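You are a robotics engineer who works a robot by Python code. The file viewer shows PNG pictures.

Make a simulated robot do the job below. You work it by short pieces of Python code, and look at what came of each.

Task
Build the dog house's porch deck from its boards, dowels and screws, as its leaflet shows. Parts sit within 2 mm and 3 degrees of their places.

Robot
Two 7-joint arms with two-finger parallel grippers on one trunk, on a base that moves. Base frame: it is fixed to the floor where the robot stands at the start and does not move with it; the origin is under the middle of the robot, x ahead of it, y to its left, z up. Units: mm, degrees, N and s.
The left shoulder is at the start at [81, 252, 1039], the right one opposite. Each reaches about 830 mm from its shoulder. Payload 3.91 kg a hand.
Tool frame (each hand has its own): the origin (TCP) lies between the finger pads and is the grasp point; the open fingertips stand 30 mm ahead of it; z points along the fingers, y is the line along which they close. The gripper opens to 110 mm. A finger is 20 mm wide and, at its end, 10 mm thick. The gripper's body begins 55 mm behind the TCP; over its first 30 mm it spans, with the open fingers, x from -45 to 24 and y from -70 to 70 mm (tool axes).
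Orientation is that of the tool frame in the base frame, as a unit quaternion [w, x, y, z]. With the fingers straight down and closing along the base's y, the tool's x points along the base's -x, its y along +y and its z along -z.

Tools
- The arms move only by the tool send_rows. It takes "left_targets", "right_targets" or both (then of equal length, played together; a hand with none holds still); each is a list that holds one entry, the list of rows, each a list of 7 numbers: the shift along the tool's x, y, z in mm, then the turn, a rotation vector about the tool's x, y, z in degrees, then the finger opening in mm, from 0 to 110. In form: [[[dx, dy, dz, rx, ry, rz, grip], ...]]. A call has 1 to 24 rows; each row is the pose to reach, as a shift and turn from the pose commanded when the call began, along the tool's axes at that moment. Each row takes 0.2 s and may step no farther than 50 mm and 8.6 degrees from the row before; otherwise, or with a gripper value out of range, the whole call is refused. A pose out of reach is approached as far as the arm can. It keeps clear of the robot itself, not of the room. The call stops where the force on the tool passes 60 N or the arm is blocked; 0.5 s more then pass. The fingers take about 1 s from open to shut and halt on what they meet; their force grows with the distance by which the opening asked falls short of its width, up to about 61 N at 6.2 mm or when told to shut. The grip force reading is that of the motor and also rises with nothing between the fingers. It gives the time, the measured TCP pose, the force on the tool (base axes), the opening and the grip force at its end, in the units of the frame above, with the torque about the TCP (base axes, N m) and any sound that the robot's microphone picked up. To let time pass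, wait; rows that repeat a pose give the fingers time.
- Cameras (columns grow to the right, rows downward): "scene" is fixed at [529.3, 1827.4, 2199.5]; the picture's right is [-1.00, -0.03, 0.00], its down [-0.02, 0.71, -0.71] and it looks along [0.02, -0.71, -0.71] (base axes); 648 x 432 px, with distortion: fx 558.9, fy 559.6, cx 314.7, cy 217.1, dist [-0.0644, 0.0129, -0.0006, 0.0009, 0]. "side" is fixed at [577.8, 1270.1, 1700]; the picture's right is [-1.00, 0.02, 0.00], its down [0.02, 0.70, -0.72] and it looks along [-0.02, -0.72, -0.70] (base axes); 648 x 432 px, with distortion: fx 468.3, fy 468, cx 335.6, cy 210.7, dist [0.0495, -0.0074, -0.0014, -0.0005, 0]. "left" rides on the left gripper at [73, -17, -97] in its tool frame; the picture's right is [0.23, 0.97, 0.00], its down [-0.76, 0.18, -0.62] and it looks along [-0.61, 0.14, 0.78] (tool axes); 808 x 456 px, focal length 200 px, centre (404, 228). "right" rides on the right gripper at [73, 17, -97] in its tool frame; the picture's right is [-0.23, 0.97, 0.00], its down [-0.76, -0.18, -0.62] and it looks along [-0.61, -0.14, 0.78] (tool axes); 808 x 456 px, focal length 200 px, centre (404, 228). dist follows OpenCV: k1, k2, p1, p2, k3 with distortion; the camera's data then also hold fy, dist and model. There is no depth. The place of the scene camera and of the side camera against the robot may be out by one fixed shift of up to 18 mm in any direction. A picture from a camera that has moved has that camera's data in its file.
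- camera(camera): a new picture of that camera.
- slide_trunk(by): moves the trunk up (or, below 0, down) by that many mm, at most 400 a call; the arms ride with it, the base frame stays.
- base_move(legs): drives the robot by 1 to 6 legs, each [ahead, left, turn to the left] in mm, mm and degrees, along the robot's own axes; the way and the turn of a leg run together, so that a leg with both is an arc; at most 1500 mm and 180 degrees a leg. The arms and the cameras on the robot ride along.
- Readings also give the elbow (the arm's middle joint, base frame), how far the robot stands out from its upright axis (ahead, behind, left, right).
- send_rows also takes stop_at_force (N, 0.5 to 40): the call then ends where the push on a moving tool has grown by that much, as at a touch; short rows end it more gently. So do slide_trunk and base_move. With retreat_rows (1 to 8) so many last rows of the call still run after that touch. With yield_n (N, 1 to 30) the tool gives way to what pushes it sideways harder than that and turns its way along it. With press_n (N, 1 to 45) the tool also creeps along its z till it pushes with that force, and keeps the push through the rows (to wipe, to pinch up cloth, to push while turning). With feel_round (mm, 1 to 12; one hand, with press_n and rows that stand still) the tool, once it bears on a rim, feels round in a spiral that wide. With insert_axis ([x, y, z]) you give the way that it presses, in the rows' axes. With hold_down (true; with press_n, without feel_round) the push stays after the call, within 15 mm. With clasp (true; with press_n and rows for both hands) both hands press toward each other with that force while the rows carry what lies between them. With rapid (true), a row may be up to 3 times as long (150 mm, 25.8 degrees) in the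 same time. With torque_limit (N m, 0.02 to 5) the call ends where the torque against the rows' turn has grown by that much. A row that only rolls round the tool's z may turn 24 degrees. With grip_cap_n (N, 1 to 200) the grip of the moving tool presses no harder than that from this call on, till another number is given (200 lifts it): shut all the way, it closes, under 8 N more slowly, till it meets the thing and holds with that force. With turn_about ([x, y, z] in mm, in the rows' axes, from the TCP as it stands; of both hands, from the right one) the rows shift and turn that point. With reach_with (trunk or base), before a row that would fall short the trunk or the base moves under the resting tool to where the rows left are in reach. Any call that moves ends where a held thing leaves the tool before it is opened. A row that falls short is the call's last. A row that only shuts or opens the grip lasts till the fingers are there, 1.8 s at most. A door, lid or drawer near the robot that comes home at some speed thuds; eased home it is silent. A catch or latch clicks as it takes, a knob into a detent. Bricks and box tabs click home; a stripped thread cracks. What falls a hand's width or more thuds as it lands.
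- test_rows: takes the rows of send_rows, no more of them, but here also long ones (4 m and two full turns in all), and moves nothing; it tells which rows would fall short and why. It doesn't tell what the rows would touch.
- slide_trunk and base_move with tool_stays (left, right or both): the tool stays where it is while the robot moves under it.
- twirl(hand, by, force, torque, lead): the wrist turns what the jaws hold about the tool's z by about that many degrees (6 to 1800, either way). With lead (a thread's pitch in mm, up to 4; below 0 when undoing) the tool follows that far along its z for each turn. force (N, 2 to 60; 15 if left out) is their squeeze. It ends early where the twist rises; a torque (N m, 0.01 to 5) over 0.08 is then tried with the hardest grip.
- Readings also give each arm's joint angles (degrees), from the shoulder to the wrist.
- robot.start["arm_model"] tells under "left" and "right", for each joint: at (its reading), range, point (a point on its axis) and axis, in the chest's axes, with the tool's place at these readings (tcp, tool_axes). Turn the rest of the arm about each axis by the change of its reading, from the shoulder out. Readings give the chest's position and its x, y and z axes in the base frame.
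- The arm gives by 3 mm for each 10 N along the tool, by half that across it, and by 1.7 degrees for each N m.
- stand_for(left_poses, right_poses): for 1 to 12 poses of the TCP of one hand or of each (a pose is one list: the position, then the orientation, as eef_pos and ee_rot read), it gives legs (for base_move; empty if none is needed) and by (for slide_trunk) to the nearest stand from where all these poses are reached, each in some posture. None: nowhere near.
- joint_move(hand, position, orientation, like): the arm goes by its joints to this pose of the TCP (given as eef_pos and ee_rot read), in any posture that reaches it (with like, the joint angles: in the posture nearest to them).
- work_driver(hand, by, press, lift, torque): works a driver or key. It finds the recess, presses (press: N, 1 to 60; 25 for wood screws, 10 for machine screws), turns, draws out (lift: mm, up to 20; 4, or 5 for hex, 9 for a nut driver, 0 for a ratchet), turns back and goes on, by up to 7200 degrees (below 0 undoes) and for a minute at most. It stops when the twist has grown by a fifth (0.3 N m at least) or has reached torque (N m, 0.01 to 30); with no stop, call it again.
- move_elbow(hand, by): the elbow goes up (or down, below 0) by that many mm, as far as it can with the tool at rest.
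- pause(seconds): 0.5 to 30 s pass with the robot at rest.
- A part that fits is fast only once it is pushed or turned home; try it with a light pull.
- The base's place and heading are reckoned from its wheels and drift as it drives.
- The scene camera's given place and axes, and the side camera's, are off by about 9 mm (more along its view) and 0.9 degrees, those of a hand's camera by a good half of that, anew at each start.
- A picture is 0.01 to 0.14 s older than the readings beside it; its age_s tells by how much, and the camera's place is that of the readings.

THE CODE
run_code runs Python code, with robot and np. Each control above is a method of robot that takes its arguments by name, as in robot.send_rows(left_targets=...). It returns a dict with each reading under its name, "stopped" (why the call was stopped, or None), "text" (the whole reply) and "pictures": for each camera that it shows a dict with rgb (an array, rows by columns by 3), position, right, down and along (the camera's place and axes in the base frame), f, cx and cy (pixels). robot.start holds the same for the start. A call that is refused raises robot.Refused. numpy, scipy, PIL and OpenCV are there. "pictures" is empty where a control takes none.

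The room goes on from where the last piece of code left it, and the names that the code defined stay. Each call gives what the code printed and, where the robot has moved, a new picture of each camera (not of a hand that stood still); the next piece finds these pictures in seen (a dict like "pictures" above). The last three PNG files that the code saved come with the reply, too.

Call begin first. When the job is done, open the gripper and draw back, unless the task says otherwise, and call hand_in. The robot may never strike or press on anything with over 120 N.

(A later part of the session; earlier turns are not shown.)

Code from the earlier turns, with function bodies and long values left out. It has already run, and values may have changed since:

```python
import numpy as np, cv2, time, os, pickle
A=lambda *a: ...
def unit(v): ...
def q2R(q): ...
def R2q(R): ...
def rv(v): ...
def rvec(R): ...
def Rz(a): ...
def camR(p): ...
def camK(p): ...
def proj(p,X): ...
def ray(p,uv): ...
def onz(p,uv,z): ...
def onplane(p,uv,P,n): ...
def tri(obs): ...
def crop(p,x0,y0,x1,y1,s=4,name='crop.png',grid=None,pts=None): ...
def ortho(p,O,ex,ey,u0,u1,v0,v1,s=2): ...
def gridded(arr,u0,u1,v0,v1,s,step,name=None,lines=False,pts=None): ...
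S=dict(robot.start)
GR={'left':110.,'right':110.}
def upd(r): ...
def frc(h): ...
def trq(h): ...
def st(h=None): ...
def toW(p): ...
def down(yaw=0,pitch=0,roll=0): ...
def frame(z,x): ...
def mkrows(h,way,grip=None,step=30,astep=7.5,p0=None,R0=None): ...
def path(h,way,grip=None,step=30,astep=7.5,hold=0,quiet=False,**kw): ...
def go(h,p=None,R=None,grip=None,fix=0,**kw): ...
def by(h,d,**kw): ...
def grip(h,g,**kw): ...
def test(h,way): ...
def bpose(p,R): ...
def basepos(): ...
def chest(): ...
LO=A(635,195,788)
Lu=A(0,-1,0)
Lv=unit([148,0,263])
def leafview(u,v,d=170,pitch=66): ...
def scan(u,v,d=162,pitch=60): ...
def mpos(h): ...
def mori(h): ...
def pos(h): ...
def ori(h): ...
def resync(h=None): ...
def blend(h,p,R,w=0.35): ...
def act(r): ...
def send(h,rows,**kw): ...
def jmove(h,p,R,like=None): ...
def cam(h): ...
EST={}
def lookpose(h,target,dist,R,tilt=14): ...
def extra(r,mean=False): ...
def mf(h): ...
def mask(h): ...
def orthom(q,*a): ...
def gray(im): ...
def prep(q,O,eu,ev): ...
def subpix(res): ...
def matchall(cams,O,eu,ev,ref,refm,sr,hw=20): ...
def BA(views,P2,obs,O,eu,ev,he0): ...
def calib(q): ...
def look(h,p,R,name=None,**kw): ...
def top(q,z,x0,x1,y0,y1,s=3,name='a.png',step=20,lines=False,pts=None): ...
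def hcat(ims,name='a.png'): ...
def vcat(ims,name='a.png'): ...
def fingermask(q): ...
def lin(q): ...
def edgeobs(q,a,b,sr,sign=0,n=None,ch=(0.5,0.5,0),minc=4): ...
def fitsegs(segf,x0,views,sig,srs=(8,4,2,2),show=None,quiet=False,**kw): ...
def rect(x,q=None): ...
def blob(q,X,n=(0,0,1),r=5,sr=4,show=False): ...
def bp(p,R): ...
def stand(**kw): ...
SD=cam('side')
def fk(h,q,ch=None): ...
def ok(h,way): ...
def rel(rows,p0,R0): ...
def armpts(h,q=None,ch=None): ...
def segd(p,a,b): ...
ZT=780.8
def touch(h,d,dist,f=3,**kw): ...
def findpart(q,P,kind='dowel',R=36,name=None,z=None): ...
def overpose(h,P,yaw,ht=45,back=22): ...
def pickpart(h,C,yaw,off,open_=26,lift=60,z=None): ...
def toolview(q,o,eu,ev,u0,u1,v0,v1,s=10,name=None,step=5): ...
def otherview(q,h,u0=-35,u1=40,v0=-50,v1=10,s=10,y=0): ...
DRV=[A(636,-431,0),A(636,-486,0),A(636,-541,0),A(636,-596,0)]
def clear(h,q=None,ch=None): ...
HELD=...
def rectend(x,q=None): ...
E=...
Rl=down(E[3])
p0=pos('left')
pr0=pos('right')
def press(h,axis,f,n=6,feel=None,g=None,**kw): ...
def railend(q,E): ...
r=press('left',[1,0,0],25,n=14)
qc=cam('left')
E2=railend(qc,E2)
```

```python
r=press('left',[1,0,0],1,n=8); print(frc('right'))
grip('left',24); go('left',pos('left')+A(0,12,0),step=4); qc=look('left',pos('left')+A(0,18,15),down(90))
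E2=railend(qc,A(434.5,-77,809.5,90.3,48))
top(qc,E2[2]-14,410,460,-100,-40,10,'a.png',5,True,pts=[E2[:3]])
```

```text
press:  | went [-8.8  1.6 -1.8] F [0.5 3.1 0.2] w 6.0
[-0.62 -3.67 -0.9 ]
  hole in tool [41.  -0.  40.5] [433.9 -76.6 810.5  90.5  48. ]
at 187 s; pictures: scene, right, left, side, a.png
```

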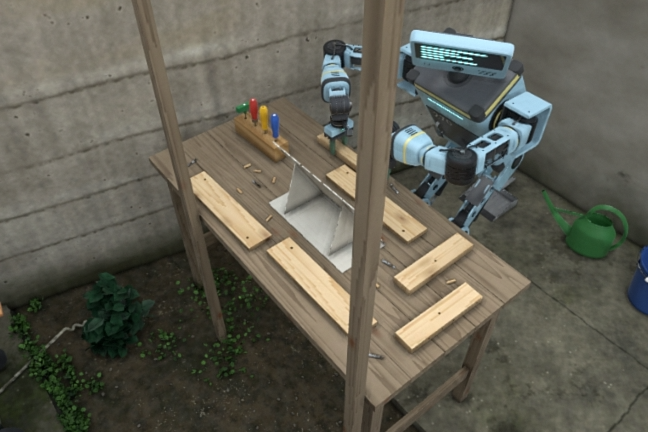

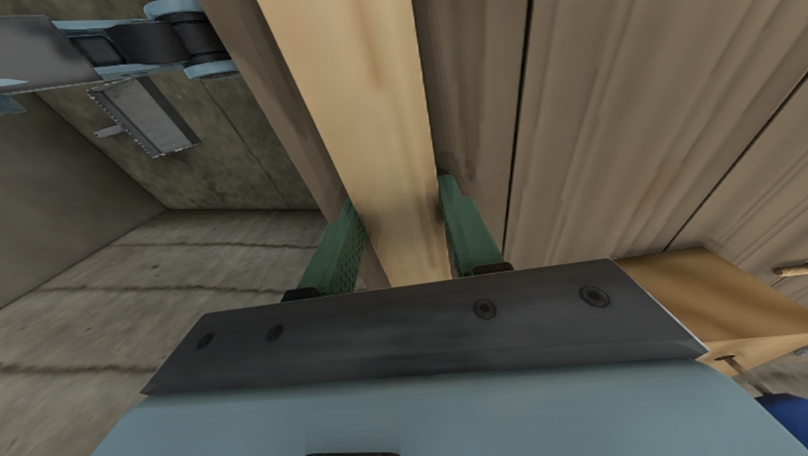

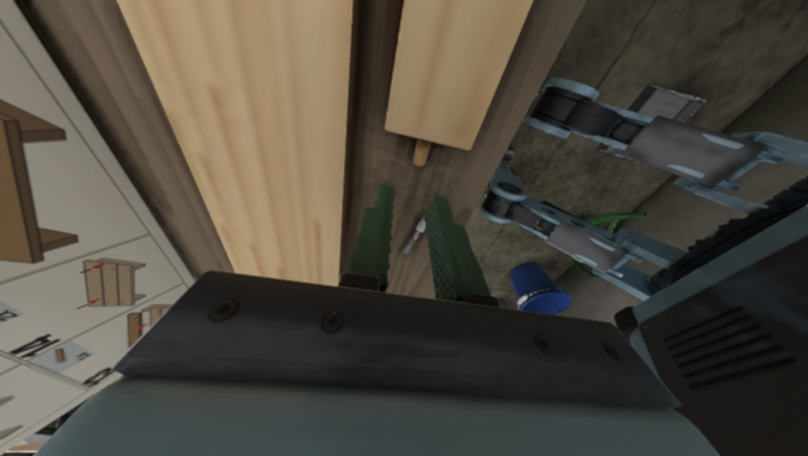

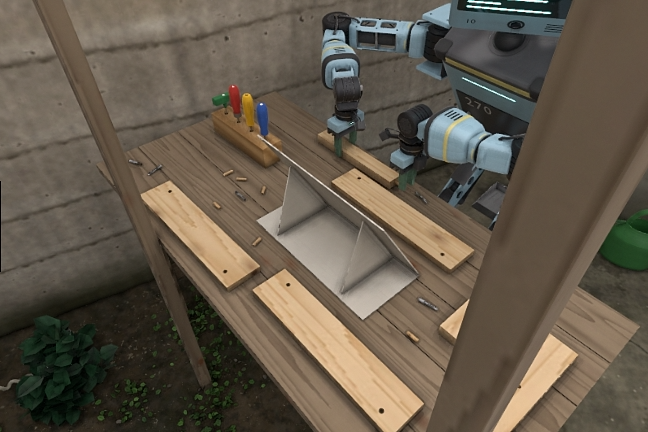

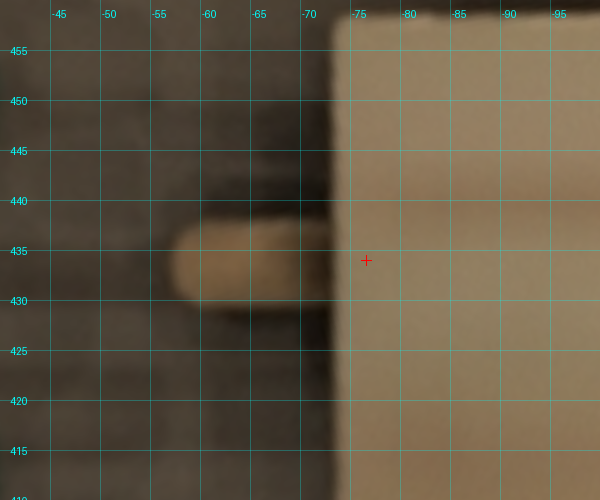

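```python
grip('left',0); go('left',[434,-40,817.5],down(90.3),fix=1,step=6)
touch('left',[0,-1,0],12,4)
for f in (30,38,45):
    r=press('left',[1,0,0],f,n=12); qc=cam('left'); E2=railend(qc,A(434.5,mpos('right')[1]+214,809.5,90.3,48)); print('  R',mpos('right').round(1),frc('right').round(1))
r=press('left',[1,0,0],1,n=10)
qc=look('left',pos('left')+A(0,15,0),down(90),step=5); qc=look('left',[434,-12,840],down(90))
E2=railend(qc,A(434.5,-77,809.5,90.3,48))
top(qc,E2[2]-14,410,460,-100,-40,10,'a.png',5,True,pts=[E2[:3]])
```

```text
touch: force [433.6 -49.3 818.8] [-0.9  0.6 -0.5]
  press:  | went [12.5 -2.5  2.3] F [ 0.1 27.7 -1.5] w 0.0
  hole in tool [26.2 -0.2 20.4] [436.1 -86.9 808.6  90.   48. ]
  R [ 436.7 -301.5  818.3] [  0.2 -27.3   0.3]
  press:  | went [ 6.4 -1.   0.3] F [ 1.3 37.4 -1.2] w 0.0
  hole in tool [23.6 -0.1 20.3] [436.4 -91.1 807.9  89.8  48. ]
  R [ 436.3 -305.8  817.8] [ -0.3 -36.5  -0.4]
  press:  | went [ 3.4 -1.2 -0.7] F [ 1.1 44.9 -0.3] w 0.0
  hole in tool [23.6 -0.1 20.4] [437.1 -94.2 808.3  89.6  48. ]
  R [ 436.2 -309.   816.8] [ -0.4 -44.8  -1. ]
  press:  | went [-14.8   3.1  -2.4] F [-0.4  4.5  1. ] w 0.0
  hole in tool [65.5 -0.4 38.5] [434.  -78.1 814.8  90.5  48. ]
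at 203 s; pictures: scene, left, side, a.png
```

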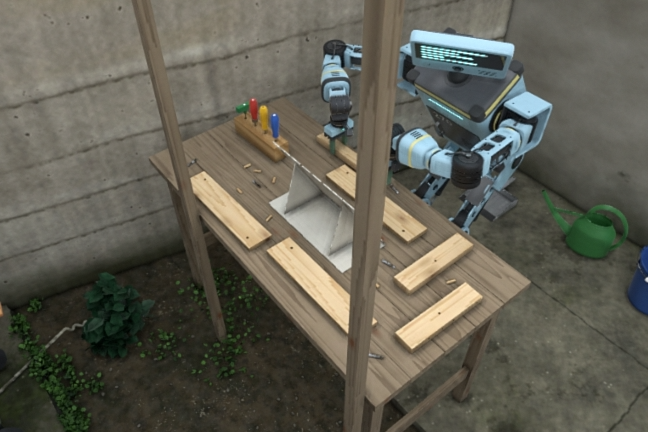

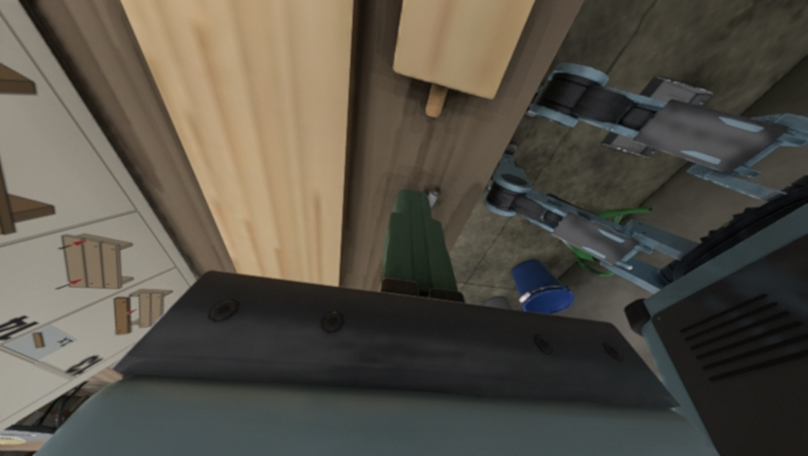

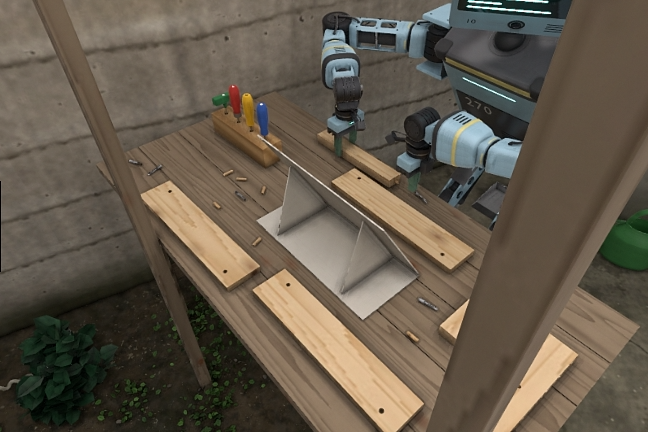

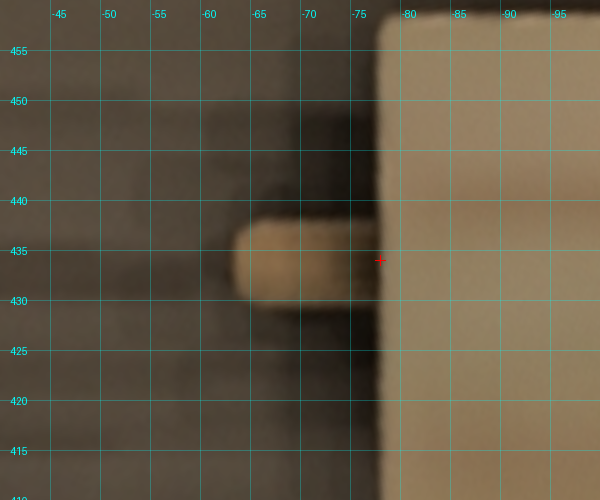

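```python
go('left',[450,60,900],down(90),grip=110); resync('right')
by('right',[0,0,8]); go('right',[420,-330,826],down(-90),fix=1)
touch('right',[0,0,-1],16,3); grip('right',70); go('right',[420,-330,900],down(-90)); grip('right',110)
go('left',[470,300,950],down(60))
q1=look('right',[515,-120,880],down(-90),fix=1)
q2=look('right',[515,110,880],down(-90),fix=1); st()
B3=fitsegs(rect,[527,19,799,90.1,440,95],[q1,q2],[5,5,3,2,3,3])
```

```text
touch: force [ 420.9 -331.1  819.7] [ 0.4 -0.2 -1.5]
L p [470.2 301.  949.8] z [ 0.    -0.002 -1.   ] y [-0.867  0.498 -0.002] w 110.1 gf 0.1 F [-0.2  0.6 -0.5] T [-0.01  0.02  0.  ] j [136  60 -89 113 -79  98 -67] elb [ 266.  527. 1090.]
R p [514.9 110.3 879.7] z [-0.002 -0.002 -1.   ] y [ 1.    -0.001 -0.002] w 109.3 gf 0.0 F [-0.1 -0.2  0.1] T [-0.02  0.03  0.  ] j [126  -8 -90  67 -87  91 -15] elb [ 402. -179. 1064.]
fit [527.41  17.97 799.14  89.96 440.17  95.28] n 140 med 0.12 inl 1.0
at 219 s; pictures: scene, right, left, side
```

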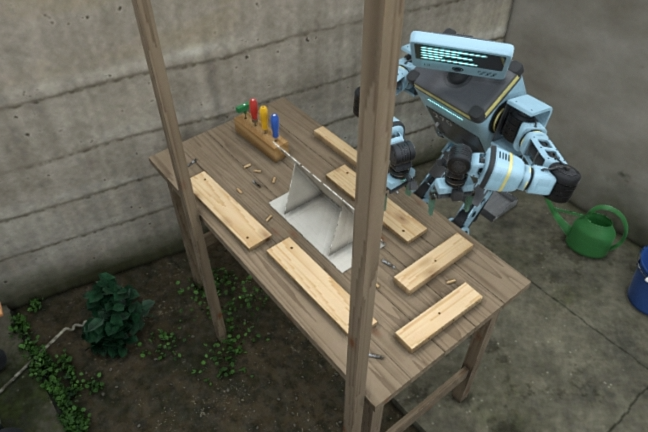

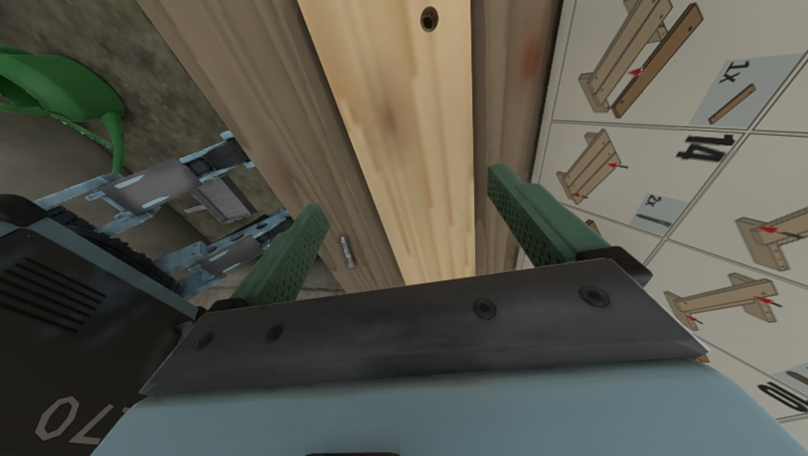

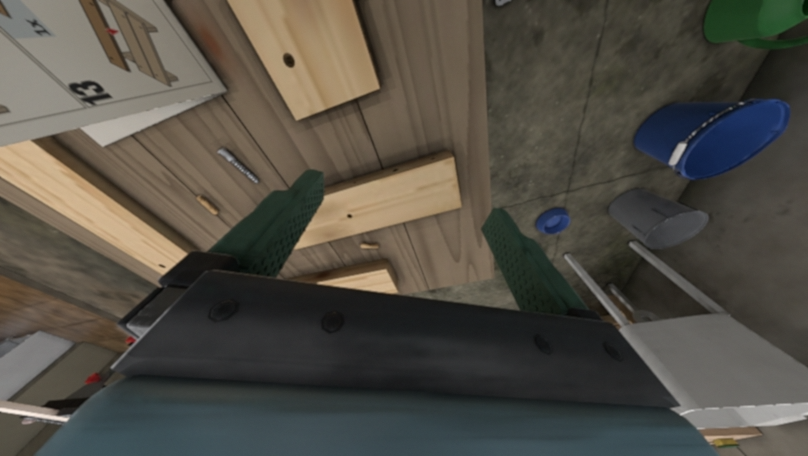

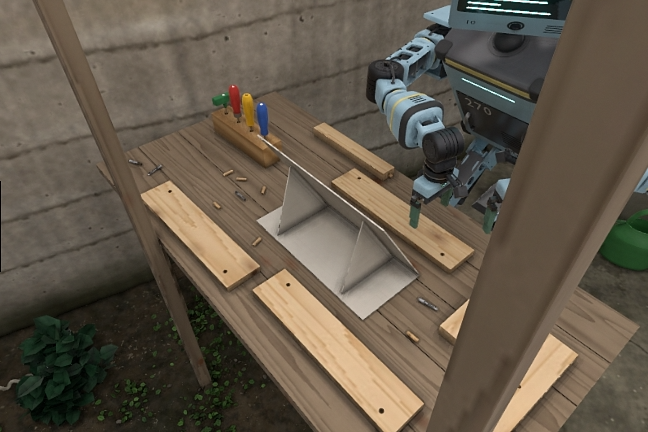

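```python
def pickbar(h,x,yawoff,depth,open_,along=0.,thick=18,check=True):
    "x: rect fit; the tool closes across the width"
    R=down(x[3]+yawoff); g=A(x[:3])+Rz(x[3])@A(along,0,0)
    go(h,g+[0,0,30+12],R,grip=open_,fix=1)
    if check:
        q=cam(h); x2=fitsegs(rect,x,[q],[6,6,0,2,0,0],quiet=True); dd=Rz(-x[3])@(x2[:3]-A(x[:3]))
        print('  recheck across',dd[1].round(1),'along',dd[0].round(1),'yaw',round(x2[3]-x[3],2))
        if abs(dd[1])>3: print('  moved?'); return False
    r=go(h,g+[0,0,30-depth],R,step=3,stop_at_force=4)
    if r['stopped']: print('  stopped',pos(h)); return False
    grip(h,0); q=cam(h); gp,gR=EST[h]; c=gR.T@(A(x[:3])-[0,0,thick/2]-gp); c[1]=0
    HELD[h]=(c,gR.T@Rz(x[3])); print('  width',S[h+'_width'],'held',c.round(1)); return True
if pickbar('right',B3,-180,9,110):
    by('right',[0,0,25],step=6); r=upd(robot.pause(seconds=1)); print(mf('right'),trq('right')); q=cam('right')
    gp,gR=EST['right']
    def rect6(x,q=None):
        c=A(x[:3]); Rr=Rz(x[3])@rv([x[6],x[7],0]); u=Rr[:,0]*x[4]/2; v=Rr[:,1]*x[5]/2
        P=[c+u+v,c-u+v,c-u-v,c+u-v]; return [(P[i],P[(i+1)%4],c) for i in range(4)]
    print(gp); fitsegs(rect6,[gp[0],gp[1],gp[2]-21,90,440,95.2,0,0],[q],[3,0,3,2,0,0,0,3])
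    go('right',[527,-150,845],fix=1); go('right',[527,-150,826],step=6); touch('right',[0,0,-1],12,3)
    grip('right',110); by('right',[0,0,80]); st('right')
```

```text
recheck across 0.6 along -0.0 yaw 0.11
  width 94.8 held [-0.4  0.  29.3]
[-0.01  0.07 -3.64] [-0.03  0.04  0.01]
[528.04  18.47 844.35]
fit [527.99  18.47 823.99  90.03 440.    95.2    0.    -0.03] n 37 med 0.06 inl 1.0
  off by [ 1.3 -3.2 -2.7] 0.2
  off by [-2.3  3.7  2.5] 0.1
  touch: force [ 526.2 -147.4  819. ] [-0.1 -0.1 -3. ]
  off by [-0.7 -1.5  3.6] 0.1
R p [ 525.5 -148.9  902.6] z [ 0.  0. -1.] y [1. 0. 0.] w 109.7 gf 0.0 F [ 0.3  0.2 -0.4] T [-0.03  0.01 -0.02] j [128  34 -89 100 -86  93 -25] elb [ 371. -418. 1073.]
at 233 s; pictures: scene, right, side
```

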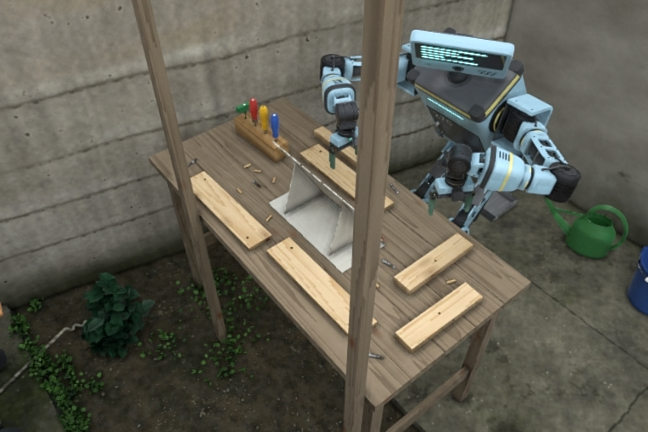

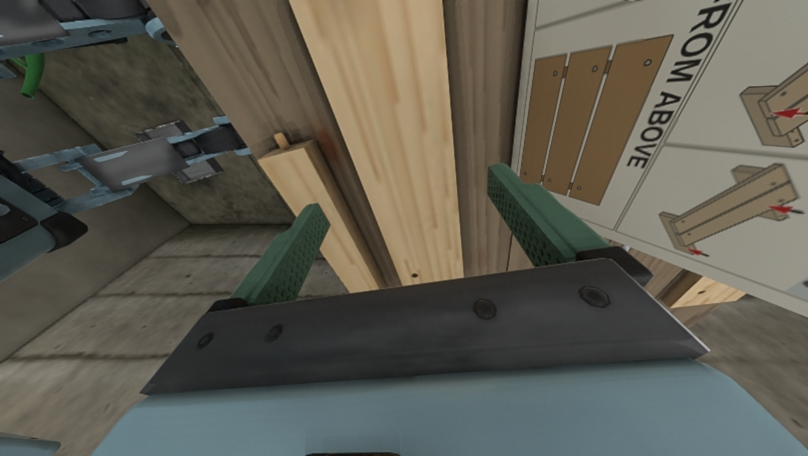

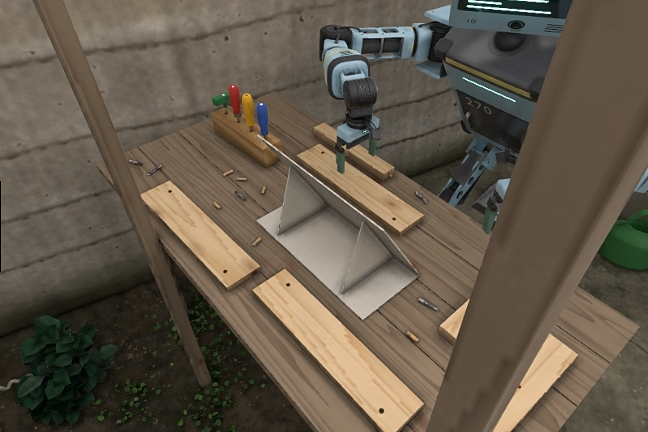

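```python
def drive(x,y,yaw=0,**kw):
    "to W place (x,y) and heading; side leg first when going in, last when going out"
    b=basepos(); d=Rz(-b[2])@A(x-b[0],y-b[1],0); legs=[]
    a,l=[float(d[0]),0.,0.],[0.,float(d[1]),0.]
    legs=[a,l] if d[0]<0 else [l,a]
    legs=[g for g in legs if np.abs(g).max()>4]
    if abs(yaw-b[2])>0.7: legs.append([0.,0.,float(yaw-b[2])])
    if legs:
        r=act(robot.base_move(legs=legs,**kw)); print('  base',basepos().round(1),r['stopped']); return r
def trunk(dz,**kw):
    r=act(robot.slide_trunk(by=float(dz),**kw)); c,C=chest(); print('  chest',c.round(),'bow',np.degrees(np.arcsin(C[0,2])).round(1),r['stopped']); return r
w1=[([480,-300,1000],down(-60,5)),([480,-300,1110],down(-30,20))]; w2=[([480,320,1110],down(30,20))]
if ok('right',w1) and ok('left',w2):
    path('right',w1); path('left',w2); trunk(40); st()
    drive(250,-40); st(); print(clear('left'),clear('right'))
```

```text
off by [-0.1 -0.7 -4.1] 0.4
  off by [-3.  -0.2  1.6] 0.4
  chest [  56.    1. 1097.] bow 30.7 None
L p [ 479.4  320.7 1151.9] z [ 0.298  0.172 -0.939] y [-0.498  0.867  0.001] w 110.1 gf 0.1 F [0.4 0.2 0.1] T [-0.04  0.   -0.05] j [ 144   55  -75  107  -87  115 -100] elb [ 267.  506. 1178.]
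R p [ 478.6 -299.3 1144.9] z [ 0.3   -0.168 -0.939] y [0.5   0.866 0.005] w 109.7 gf 0.0 F [-0.3  0.3  0.5] T [ 0.    0.04 -0.03] j [143  53 -75 109 -87 115 -96] elb [ 278. -498. 1178.]
  base [240.7 -40.6   0.3] None
L p [ 719.5  283.4 1151.3] z [ 0.3    0.17  -0.939] y [-0.498  0.867 -0.002] w 110.1 gf 0.1 F [ 0.1 -0.8 -0.3] T [0. 0. 0.] j [ 144   55  -75  107  -87  115 -100] elb [ 509.  473. 1177.]
R p [ 718.4 -336.9 1144.8] z [ 0.302 -0.167 -0.939] y [0.5   0.866 0.007] w 109.7 gf 0.0 F [ 0.1  0.2 -1.1] T [ 0.03  0.02 -0.04] j [143  53 -75 109 -87 115 -96] elb [ 517. -538. 1179.]
{'wall': 914, 'leaf': 161, 'drv': 647, 'post': 409, 'tab': 243} {'wall': 232, 'leaf': 163, 'drv': 149, 'post': 282, 'tab': 243}
at 241 s; pictures: scene, right, left, side
```

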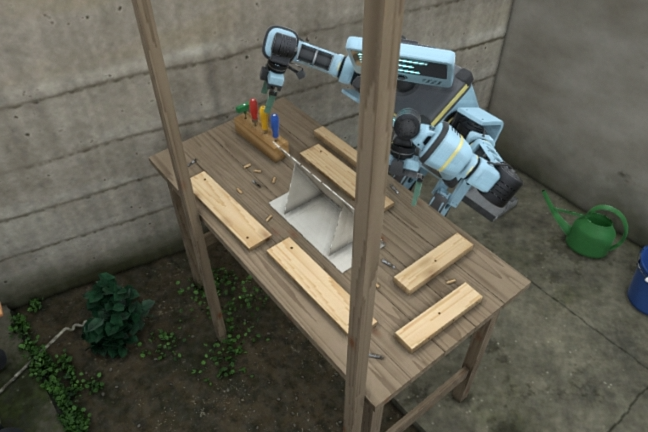

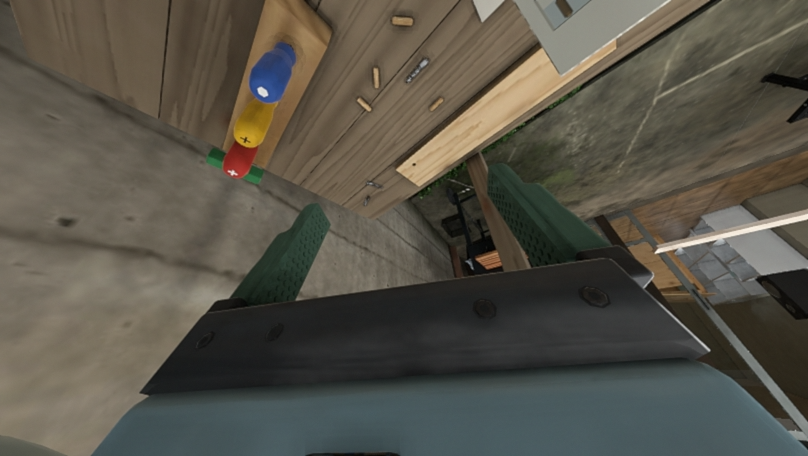

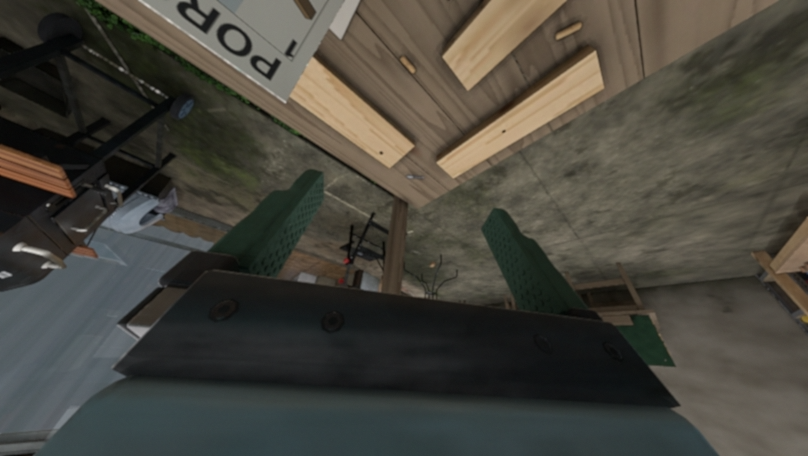

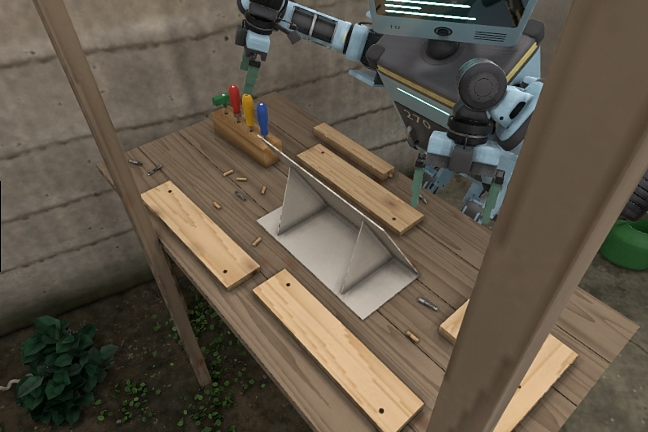

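```python
def sgo(h,p,R,lim=12,n=None,**kw):
    "go in pieces and check the arm's clearance between them"
    p=A(p); p0,R0=pos(h),ori(h); w=rvec(R0.T@R)
    if not ok(h,[(p,R)]): return False
    n=n or max(1,int(np.ceil(max(np.linalg.norm(p-p0)/70,np.linalg.norm(w)/35)))); last=min(clear(h).values())
    for i in range(1,n+1):
        r=go(h,p0+(p-p0)*i/n,R0@rv(w*i/n),quiet=True,**(kw if i==n else {k:v for k,v in kw.items() if k!='fix'}))
        c=clear(h); m=min(c.values())
        if r['stopped'] or r['err']>12: print('  stopped',extra(r)[:200],c); return False
        if i<n and m+(m-last)<lim and m<last: print('  too close, halted',pos(h).round(),c); return False
        last=m
    print('  at',pos(h).round(1),{k:v for k,v in c.items() if v<80}); return True
sgo('right',[820,-400,1050],down(-20,10)); qa=cam('right')
sgo('right',[840,-430,930],down(-30,10)); qb=cam('right')
top(qa,ZT+4,700,1100,-760,-60,2,'a.png',50,True)
crop(qb,200,0,808,330,2.5,'b.png',grid=20)
```

```text
at [ 818.5 -400.5 1050.2] {}
  at [ 844.1 -429.5  931.1] {'drv': 48}
at 246 s; pictures: scene, right, side, a.png, b.png
```

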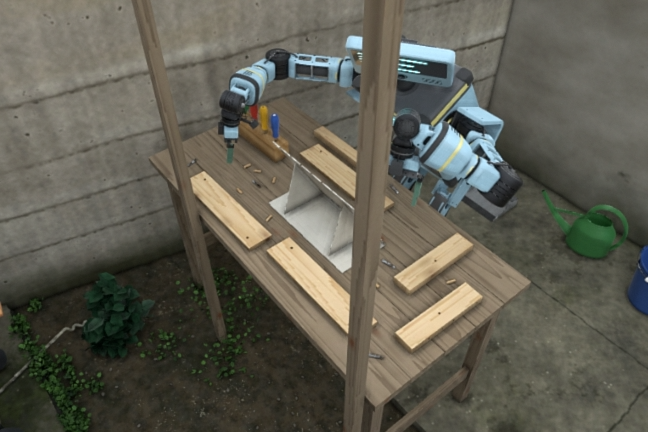

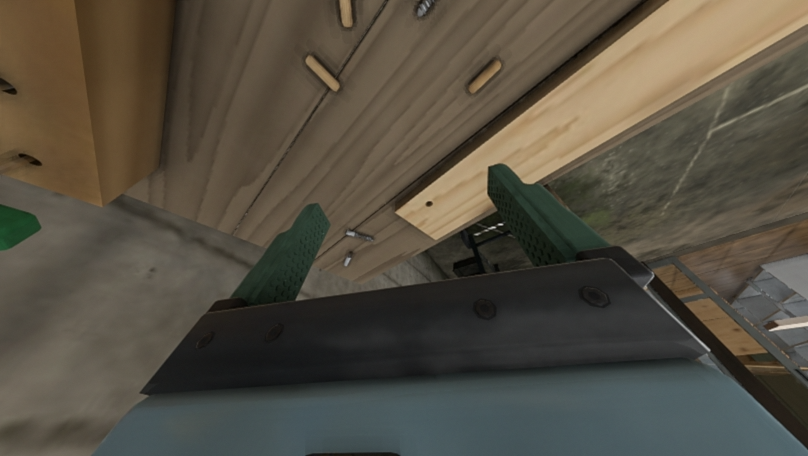

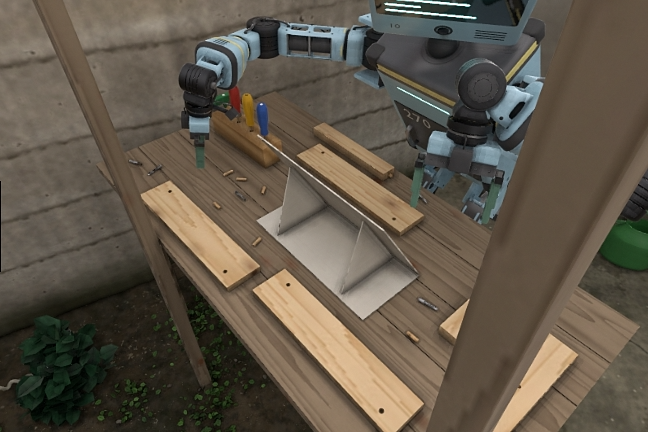

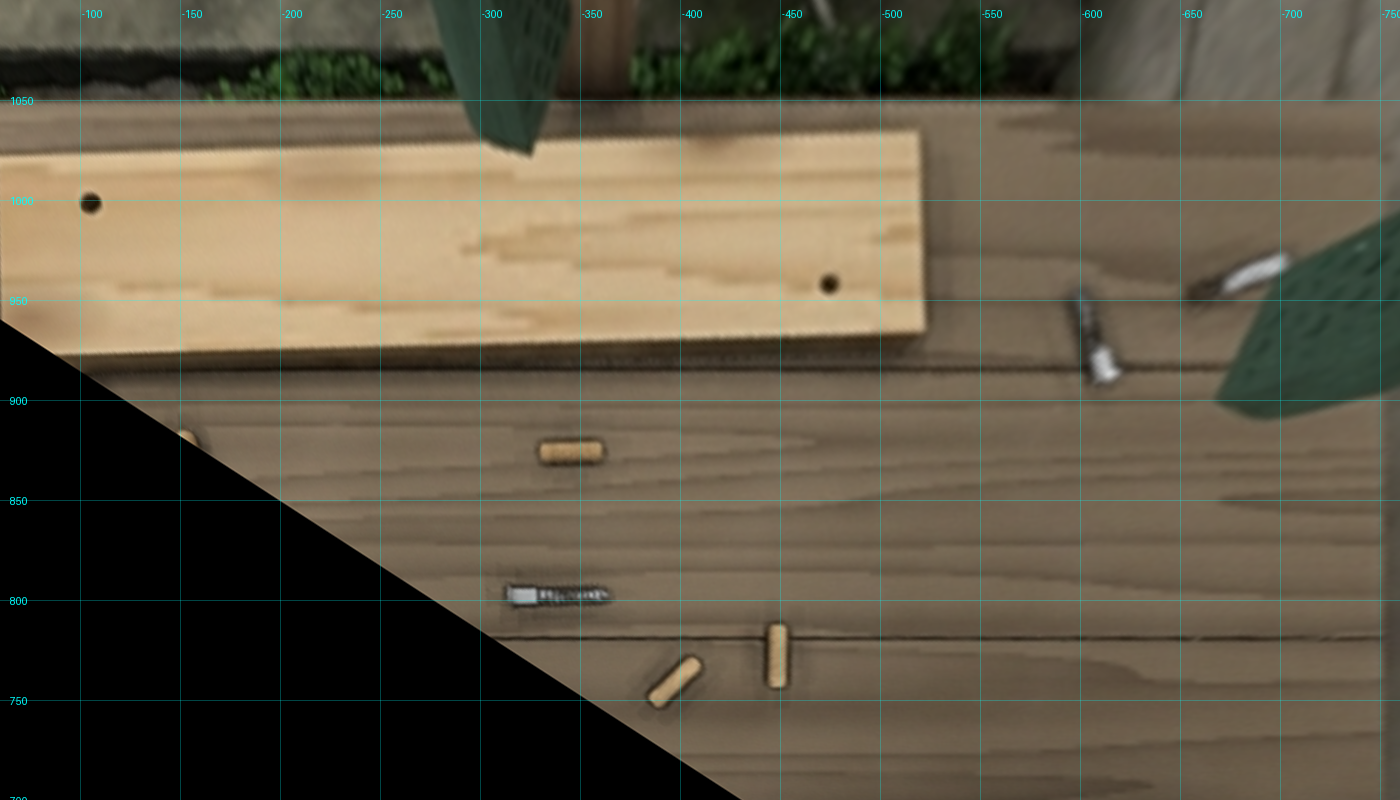

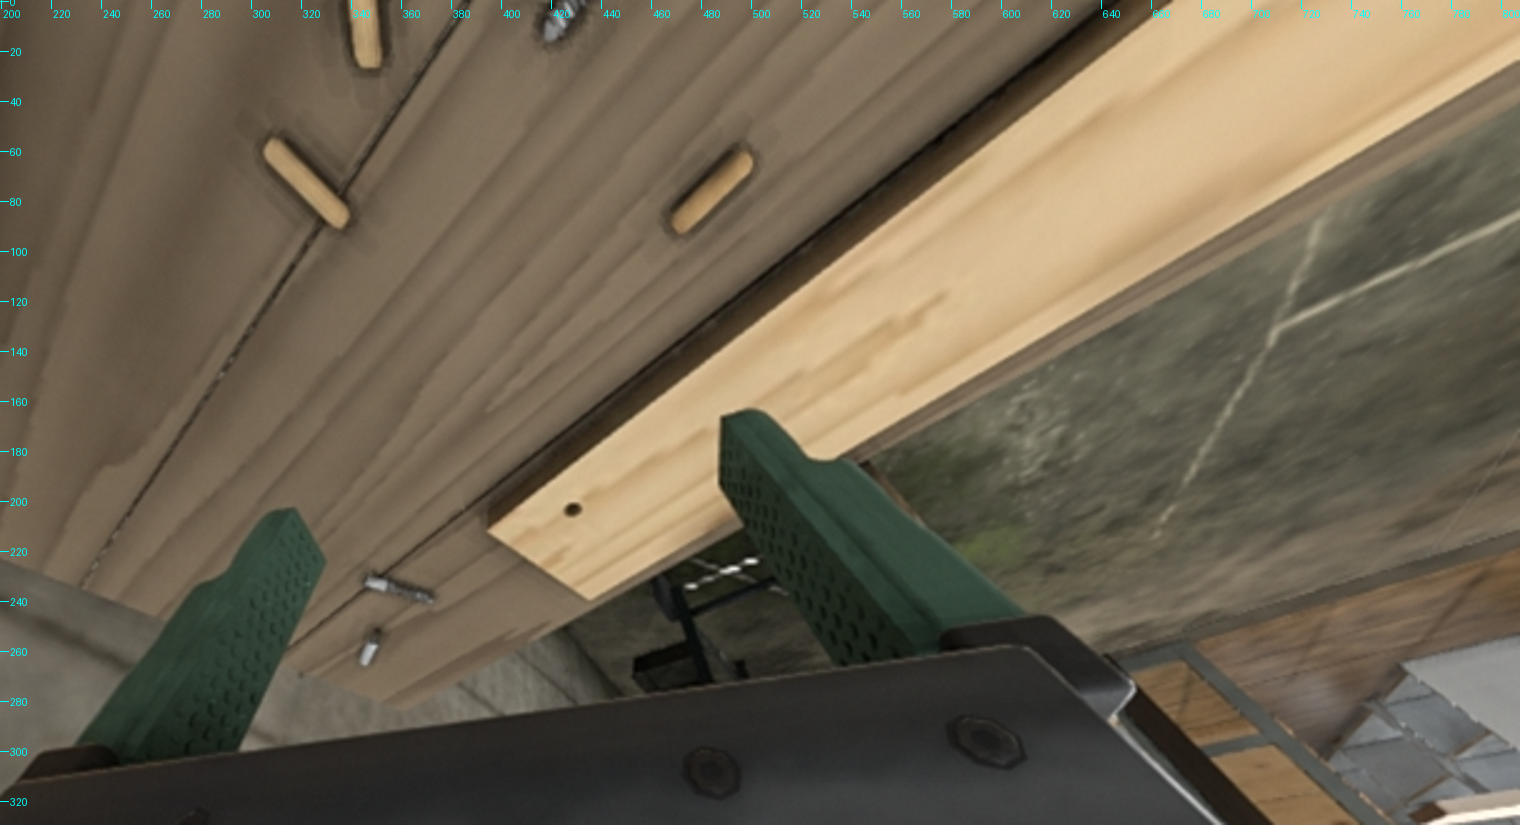

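```python
B2=fitsegs(rect,[970,-292,799,91.5,440,95.2],[qa,qb],[9,9,3,3,0,0])
sgo('right',[840,-330,1080],down(-10,35)); qc=cam('right')
sgo('right',[840,-500,1080],down(10,35)); qd=cam('right')
ims=[]
for q in (qc,qd,SD):
    ims.append(gridded(ortho(q,[1090,0,0],[0,-1,0],[0,0,1],150,550,700,1150,1.3),150,550,700,1150,1.3,50,None,True)); print(q['position'])
hcat(ims,'a.png')
```

```text
fit [ 967.29 -292.62  799.69   91.29  440.     95.2 ] n 229 med 0.32 inl 0.95
  at [ 839.5 -328.9 1080.9] {}
  at [ 840.4 -501.3 1079.5] {}
[ 740.   -292.7  1115.25]
[ 735.16 -502.35 1113.23]
[1262.16  594.95 1700.  ]
at 252 s; pictures: scene, right, side, a.png
```

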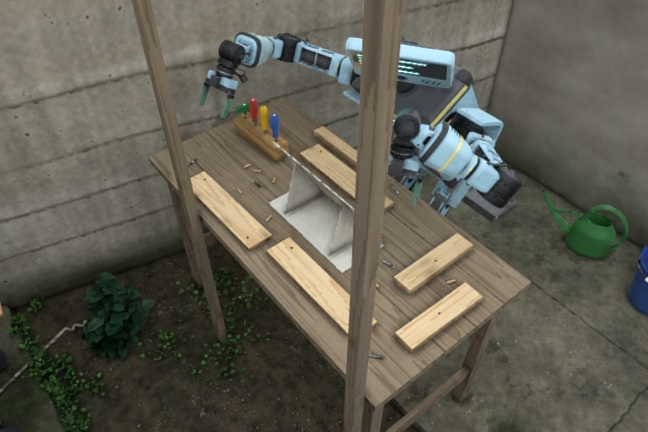

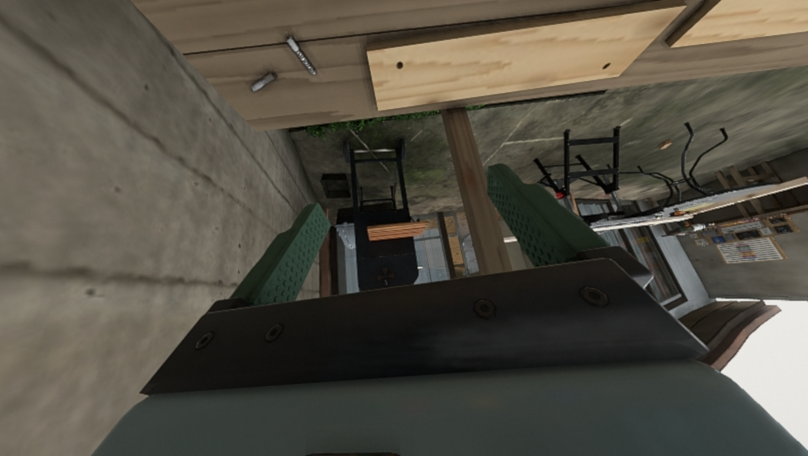

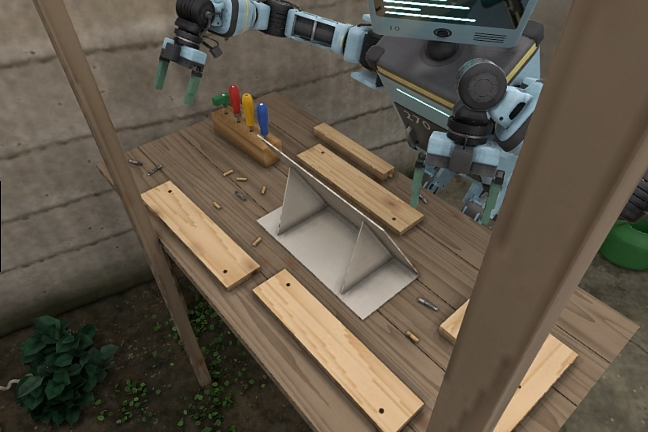

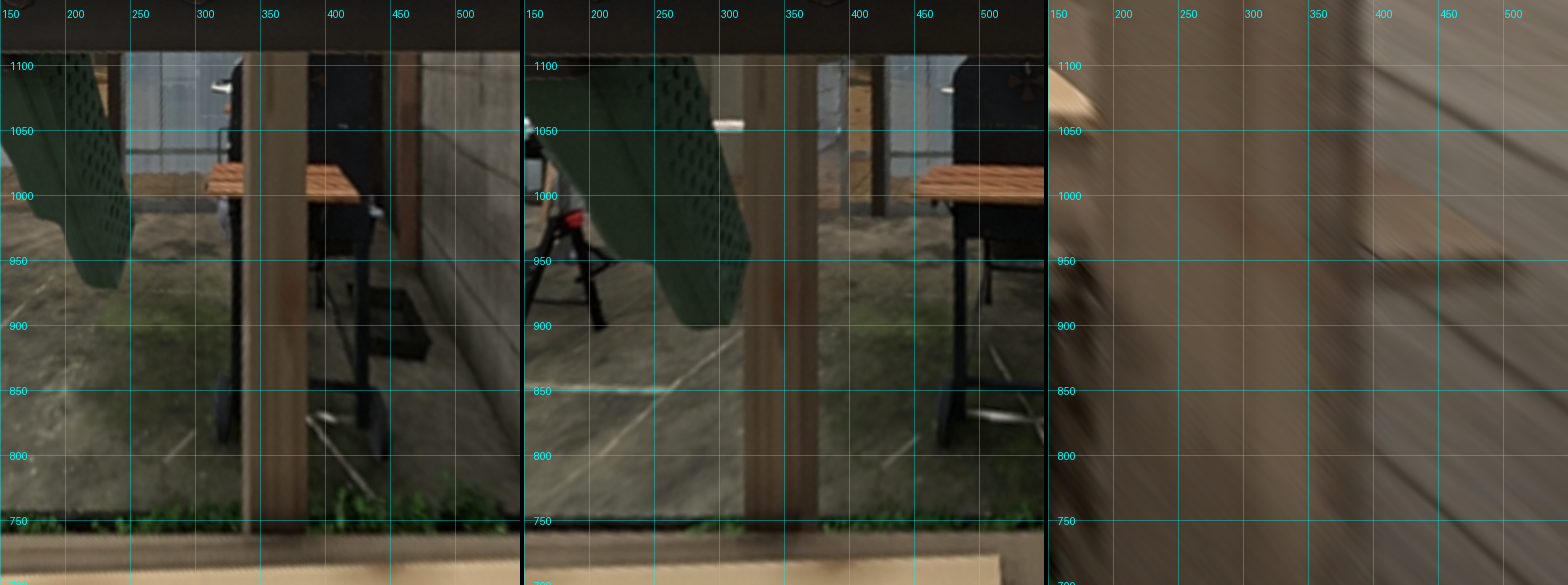

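```python
def clear(h,q=None,ch=None):
    d={}
    def put(k,v): d[k]=min(d.get(k,1e9),round(float(v)))
    for p,r in armpts(h,q,ch):
        put('wall',(p[1]+712+0.26*p[0])/1.033-r)
        u=np.clip((p-LO)@Lu,0,420); v=np.clip((p-LO)@Lv,-8,297); put('leaf',np.linalg.norm(p-LO-Lu*u-Lv*v)-r)
        for D in DRV: put('drv',segd(p,D+[0,0,800],D+[0,0,975])-16-r)
        for c in((1069,-357),(1075,590)): put('post',np.linalg.norm(np.maximum(np.abs(p[:2]-c)-(24 if c[1]<0 else 35),0))-r)
        if p[0]>374-r: put('tab',p[2]-ZT-r)
    return d
sgo('right',[790,-350,1100],down(-70,5))
drive(315,-90); print(clear('left'),clear('right')); st()
sgo('right',[915,-300,1000],down(-88)); sgo('right',[930,-200,900],down(-88)); qa=cam('right')
B2=fitsegs(rect,B2,[qa],[9,9,0,3,0,0]); st('right')
```

```text
at [ 789.2 -349.4 1100.1] {}
  base [311.9 -87.    0.2] None
{'wall': 885, 'leaf': 145, 'drv': 578, 'post': 371, 'tab': 236} {'wall': 238, 'leaf': 153, 'drv': 123, 'post': 110, 'tab': 236}
L p [ 792.7  234.  1151. ] z [ 0.299  0.17  -0.939] y [-0.496  0.868 -0.   ] w 110.1 gf 0.1 F [ 0.1 -0.6 -0.1] T [ 0.03  0.   -0.03] j [ 147   54  -77  107  -86  115 -100] elb [ 580.  420. 1179.]
R p [ 860.5 -398.3 1099.6] z [ 0.028 -0.083 -0.996] y [ 0.94   0.34  -0.002] w 109.7 gf 0.1 F [ 0.9 -0.4  0.6] T [-0.02  0.01  0.  ] j [147  46 -92  84 -78 109 -70] elb [ 618. -556. 1188.]
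  at [ 911.3 -302.1 1001. ] {'post': 58}
  at [ 932.8 -200.7  898.3] {'leaf': 30, 'drv': 52}
fit [ 967.29 -292.62  799.69   91.56  440.     95.2 ] n 70 med 0.17 inl 1.0
R p [ 932.2 -200.6  898.8] z [-0.001 -0.001 -1.   ] y [ 0.999  0.034 -0.001] w 109.7 gf 0.2 F [-0.4 -0.   0.1] T [-0.01  0.02  0.02] j [125  18 -96  68 -85  87 -42] elb [ 709. -414. 1103.]
at 264 s; pictures: scene, right, left, side
```

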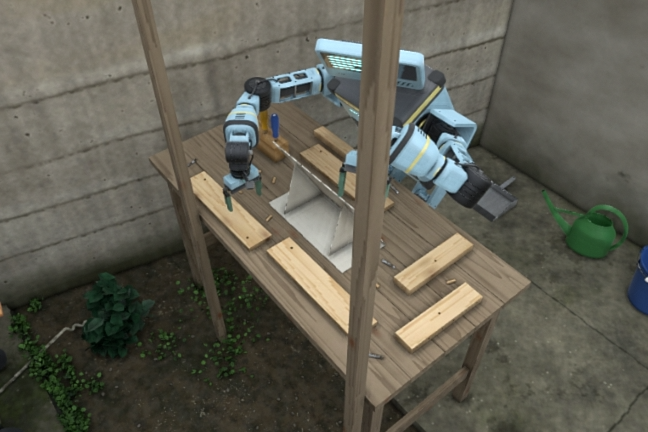

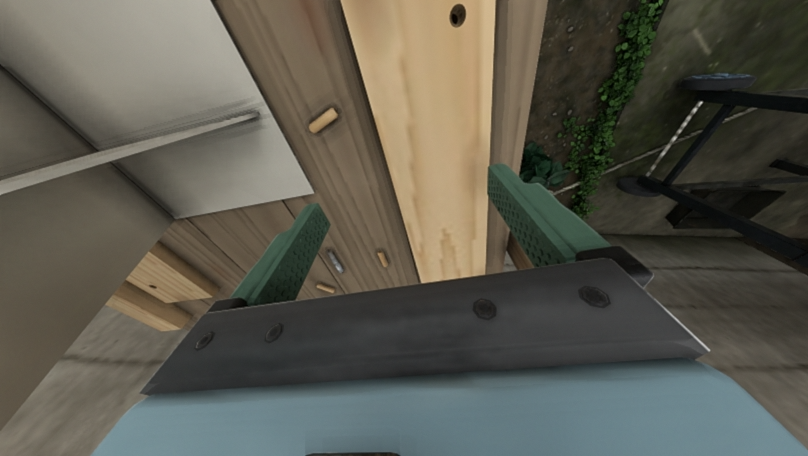

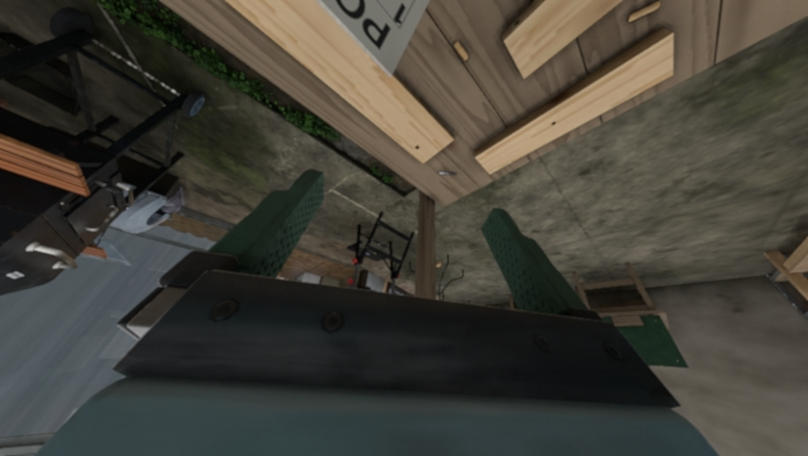

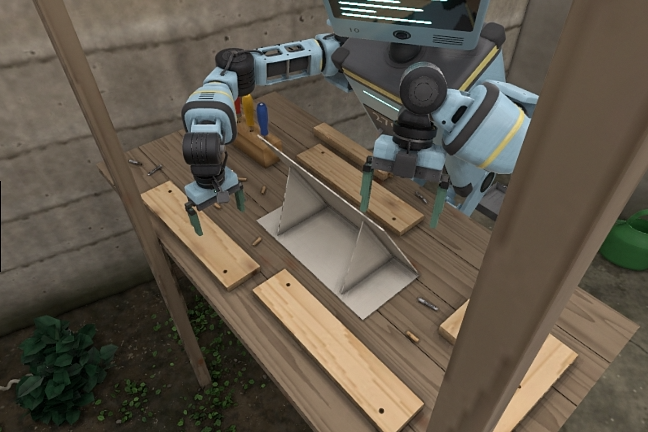

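```python
hp=A(B2[:3])+Rz(B2[3])@A(176,-24,0); hb=blob(qa,hp,sr=8)[0]; print(hb-hp)
B2[:2]+=(hb-hp)[:2]
Rb=down(B2[3]-180); g=A(B2[:3])+Rz(B2[3])@A(22,0,0)
if sgo('right',g+[0,0,60],Rb) and pickbar('right',B2,-180,14,110,along=22):
    by('right',[0,0,25],step=6); by('right',[-45,0,10],step=10); st('right'); print(clear('right'))
```

```text
[-0.29  0.52  0.  ]
  at [ 965.6 -269.9  859.2] {'leaf': 68, 'drv': 30, 'post': 27}
  recheck across 0.3 along 0.0 yaw -0.27
  width 94.7 held [-22.7   0.   24.7]
R p [ 921.1 -270.1  850.2] z [-0.003  0.002 -1.   ] y [ 1.     0.029 -0.003] w 94.7 gf 60.7 F [-0.2  0.3 -3.5] T [0.05 0.03 0.02] j [121  29 -98  76 -88  82 -44] elb [ 692. -477. 1082.]
{'wall': 335, 'leaf': 57, 'drv': 33, 'post': 63, 'tab': 114}
at 273 s; pictures: scene, right, side
```

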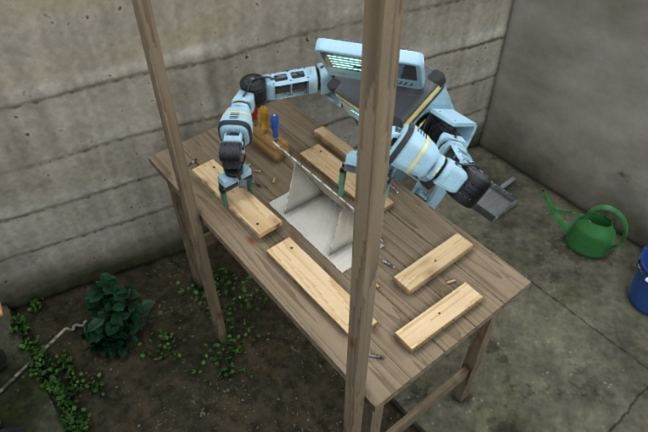

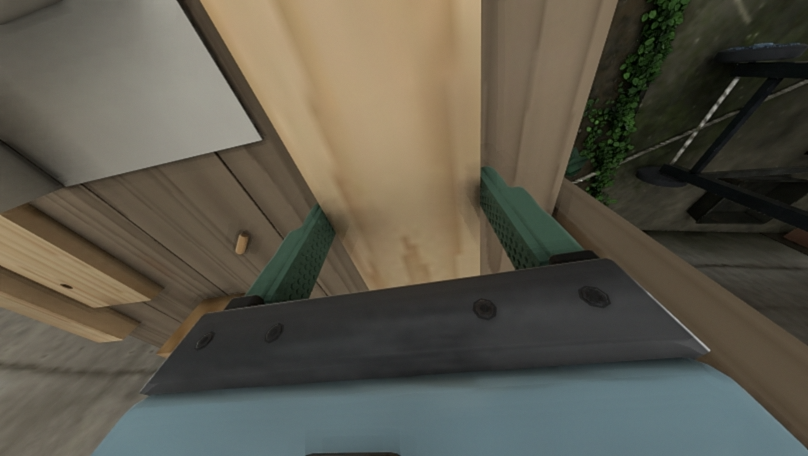

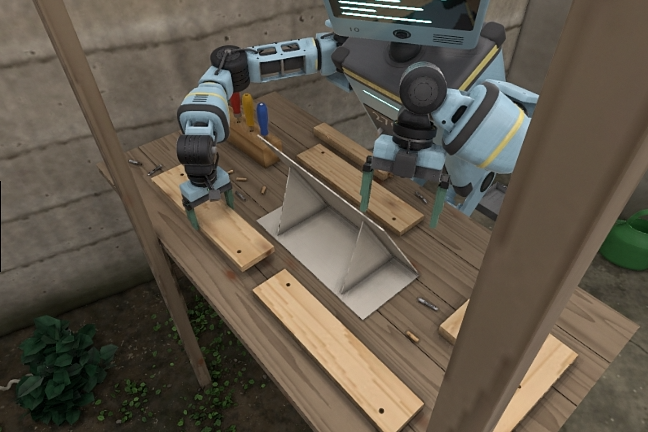

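```python
if sgo('right',[900,-290,1000],down(-90),step=20) and sgo('right',[875,-290,1125],down(-90),step=20):
    st('right'); drive(10,-20); st(); print(clear('right'),clear('left'))
```

```text
at [ 900.8 -289.7 1000.4] {'leaf': 79, 'post': 71}
  at [ 874.3 -289.7 1125.8] {}
R p [ 874.3 -289.7 1125.8] z [ 0.003 -0.003 -1.   ] y [1.    0.002 0.003] w 94.7 gf 60.9 F [-0.3 -0.  -4.3] T [0.06 0.02 0.02] j [146  31 -89  76 -72 109 -42] elb [ 658. -483. 1208.]
  base [  1.3 -19.5   0.9] None
L p [ 476.9  307.3 1151.6] z [ 0.295  0.173 -0.94 ] y [-0.51   0.86  -0.002] w 110.1 gf 0.1 F [-0.6 -0.1 -0.3] T [-0.04  0.   -0.02] j [ 147   54  -77  107  -86  115 -100] elb [ 258.  489. 1179.]
R p [ 566.8 -216.1 1126.1] z [ 0.003 -0.005 -1.   ] y [1.    0.018 0.002] w 94.7 gf 60.2 F [ 0.2 -0.1 -3.9] T [ 0.08  0.01 -0.02] j [146  31 -89  76 -72 109 -42] elb [ 353. -416. 1205.]
{'wall': 310, 'leaf': 201, 'drv': 258, 'post': 413, 'tab': 357} {'wall': 872, 'leaf': 322, 'drv': 704, 'post': 589, 'tab': 372}
at 282 s; pictures: scene, right, left, side
```

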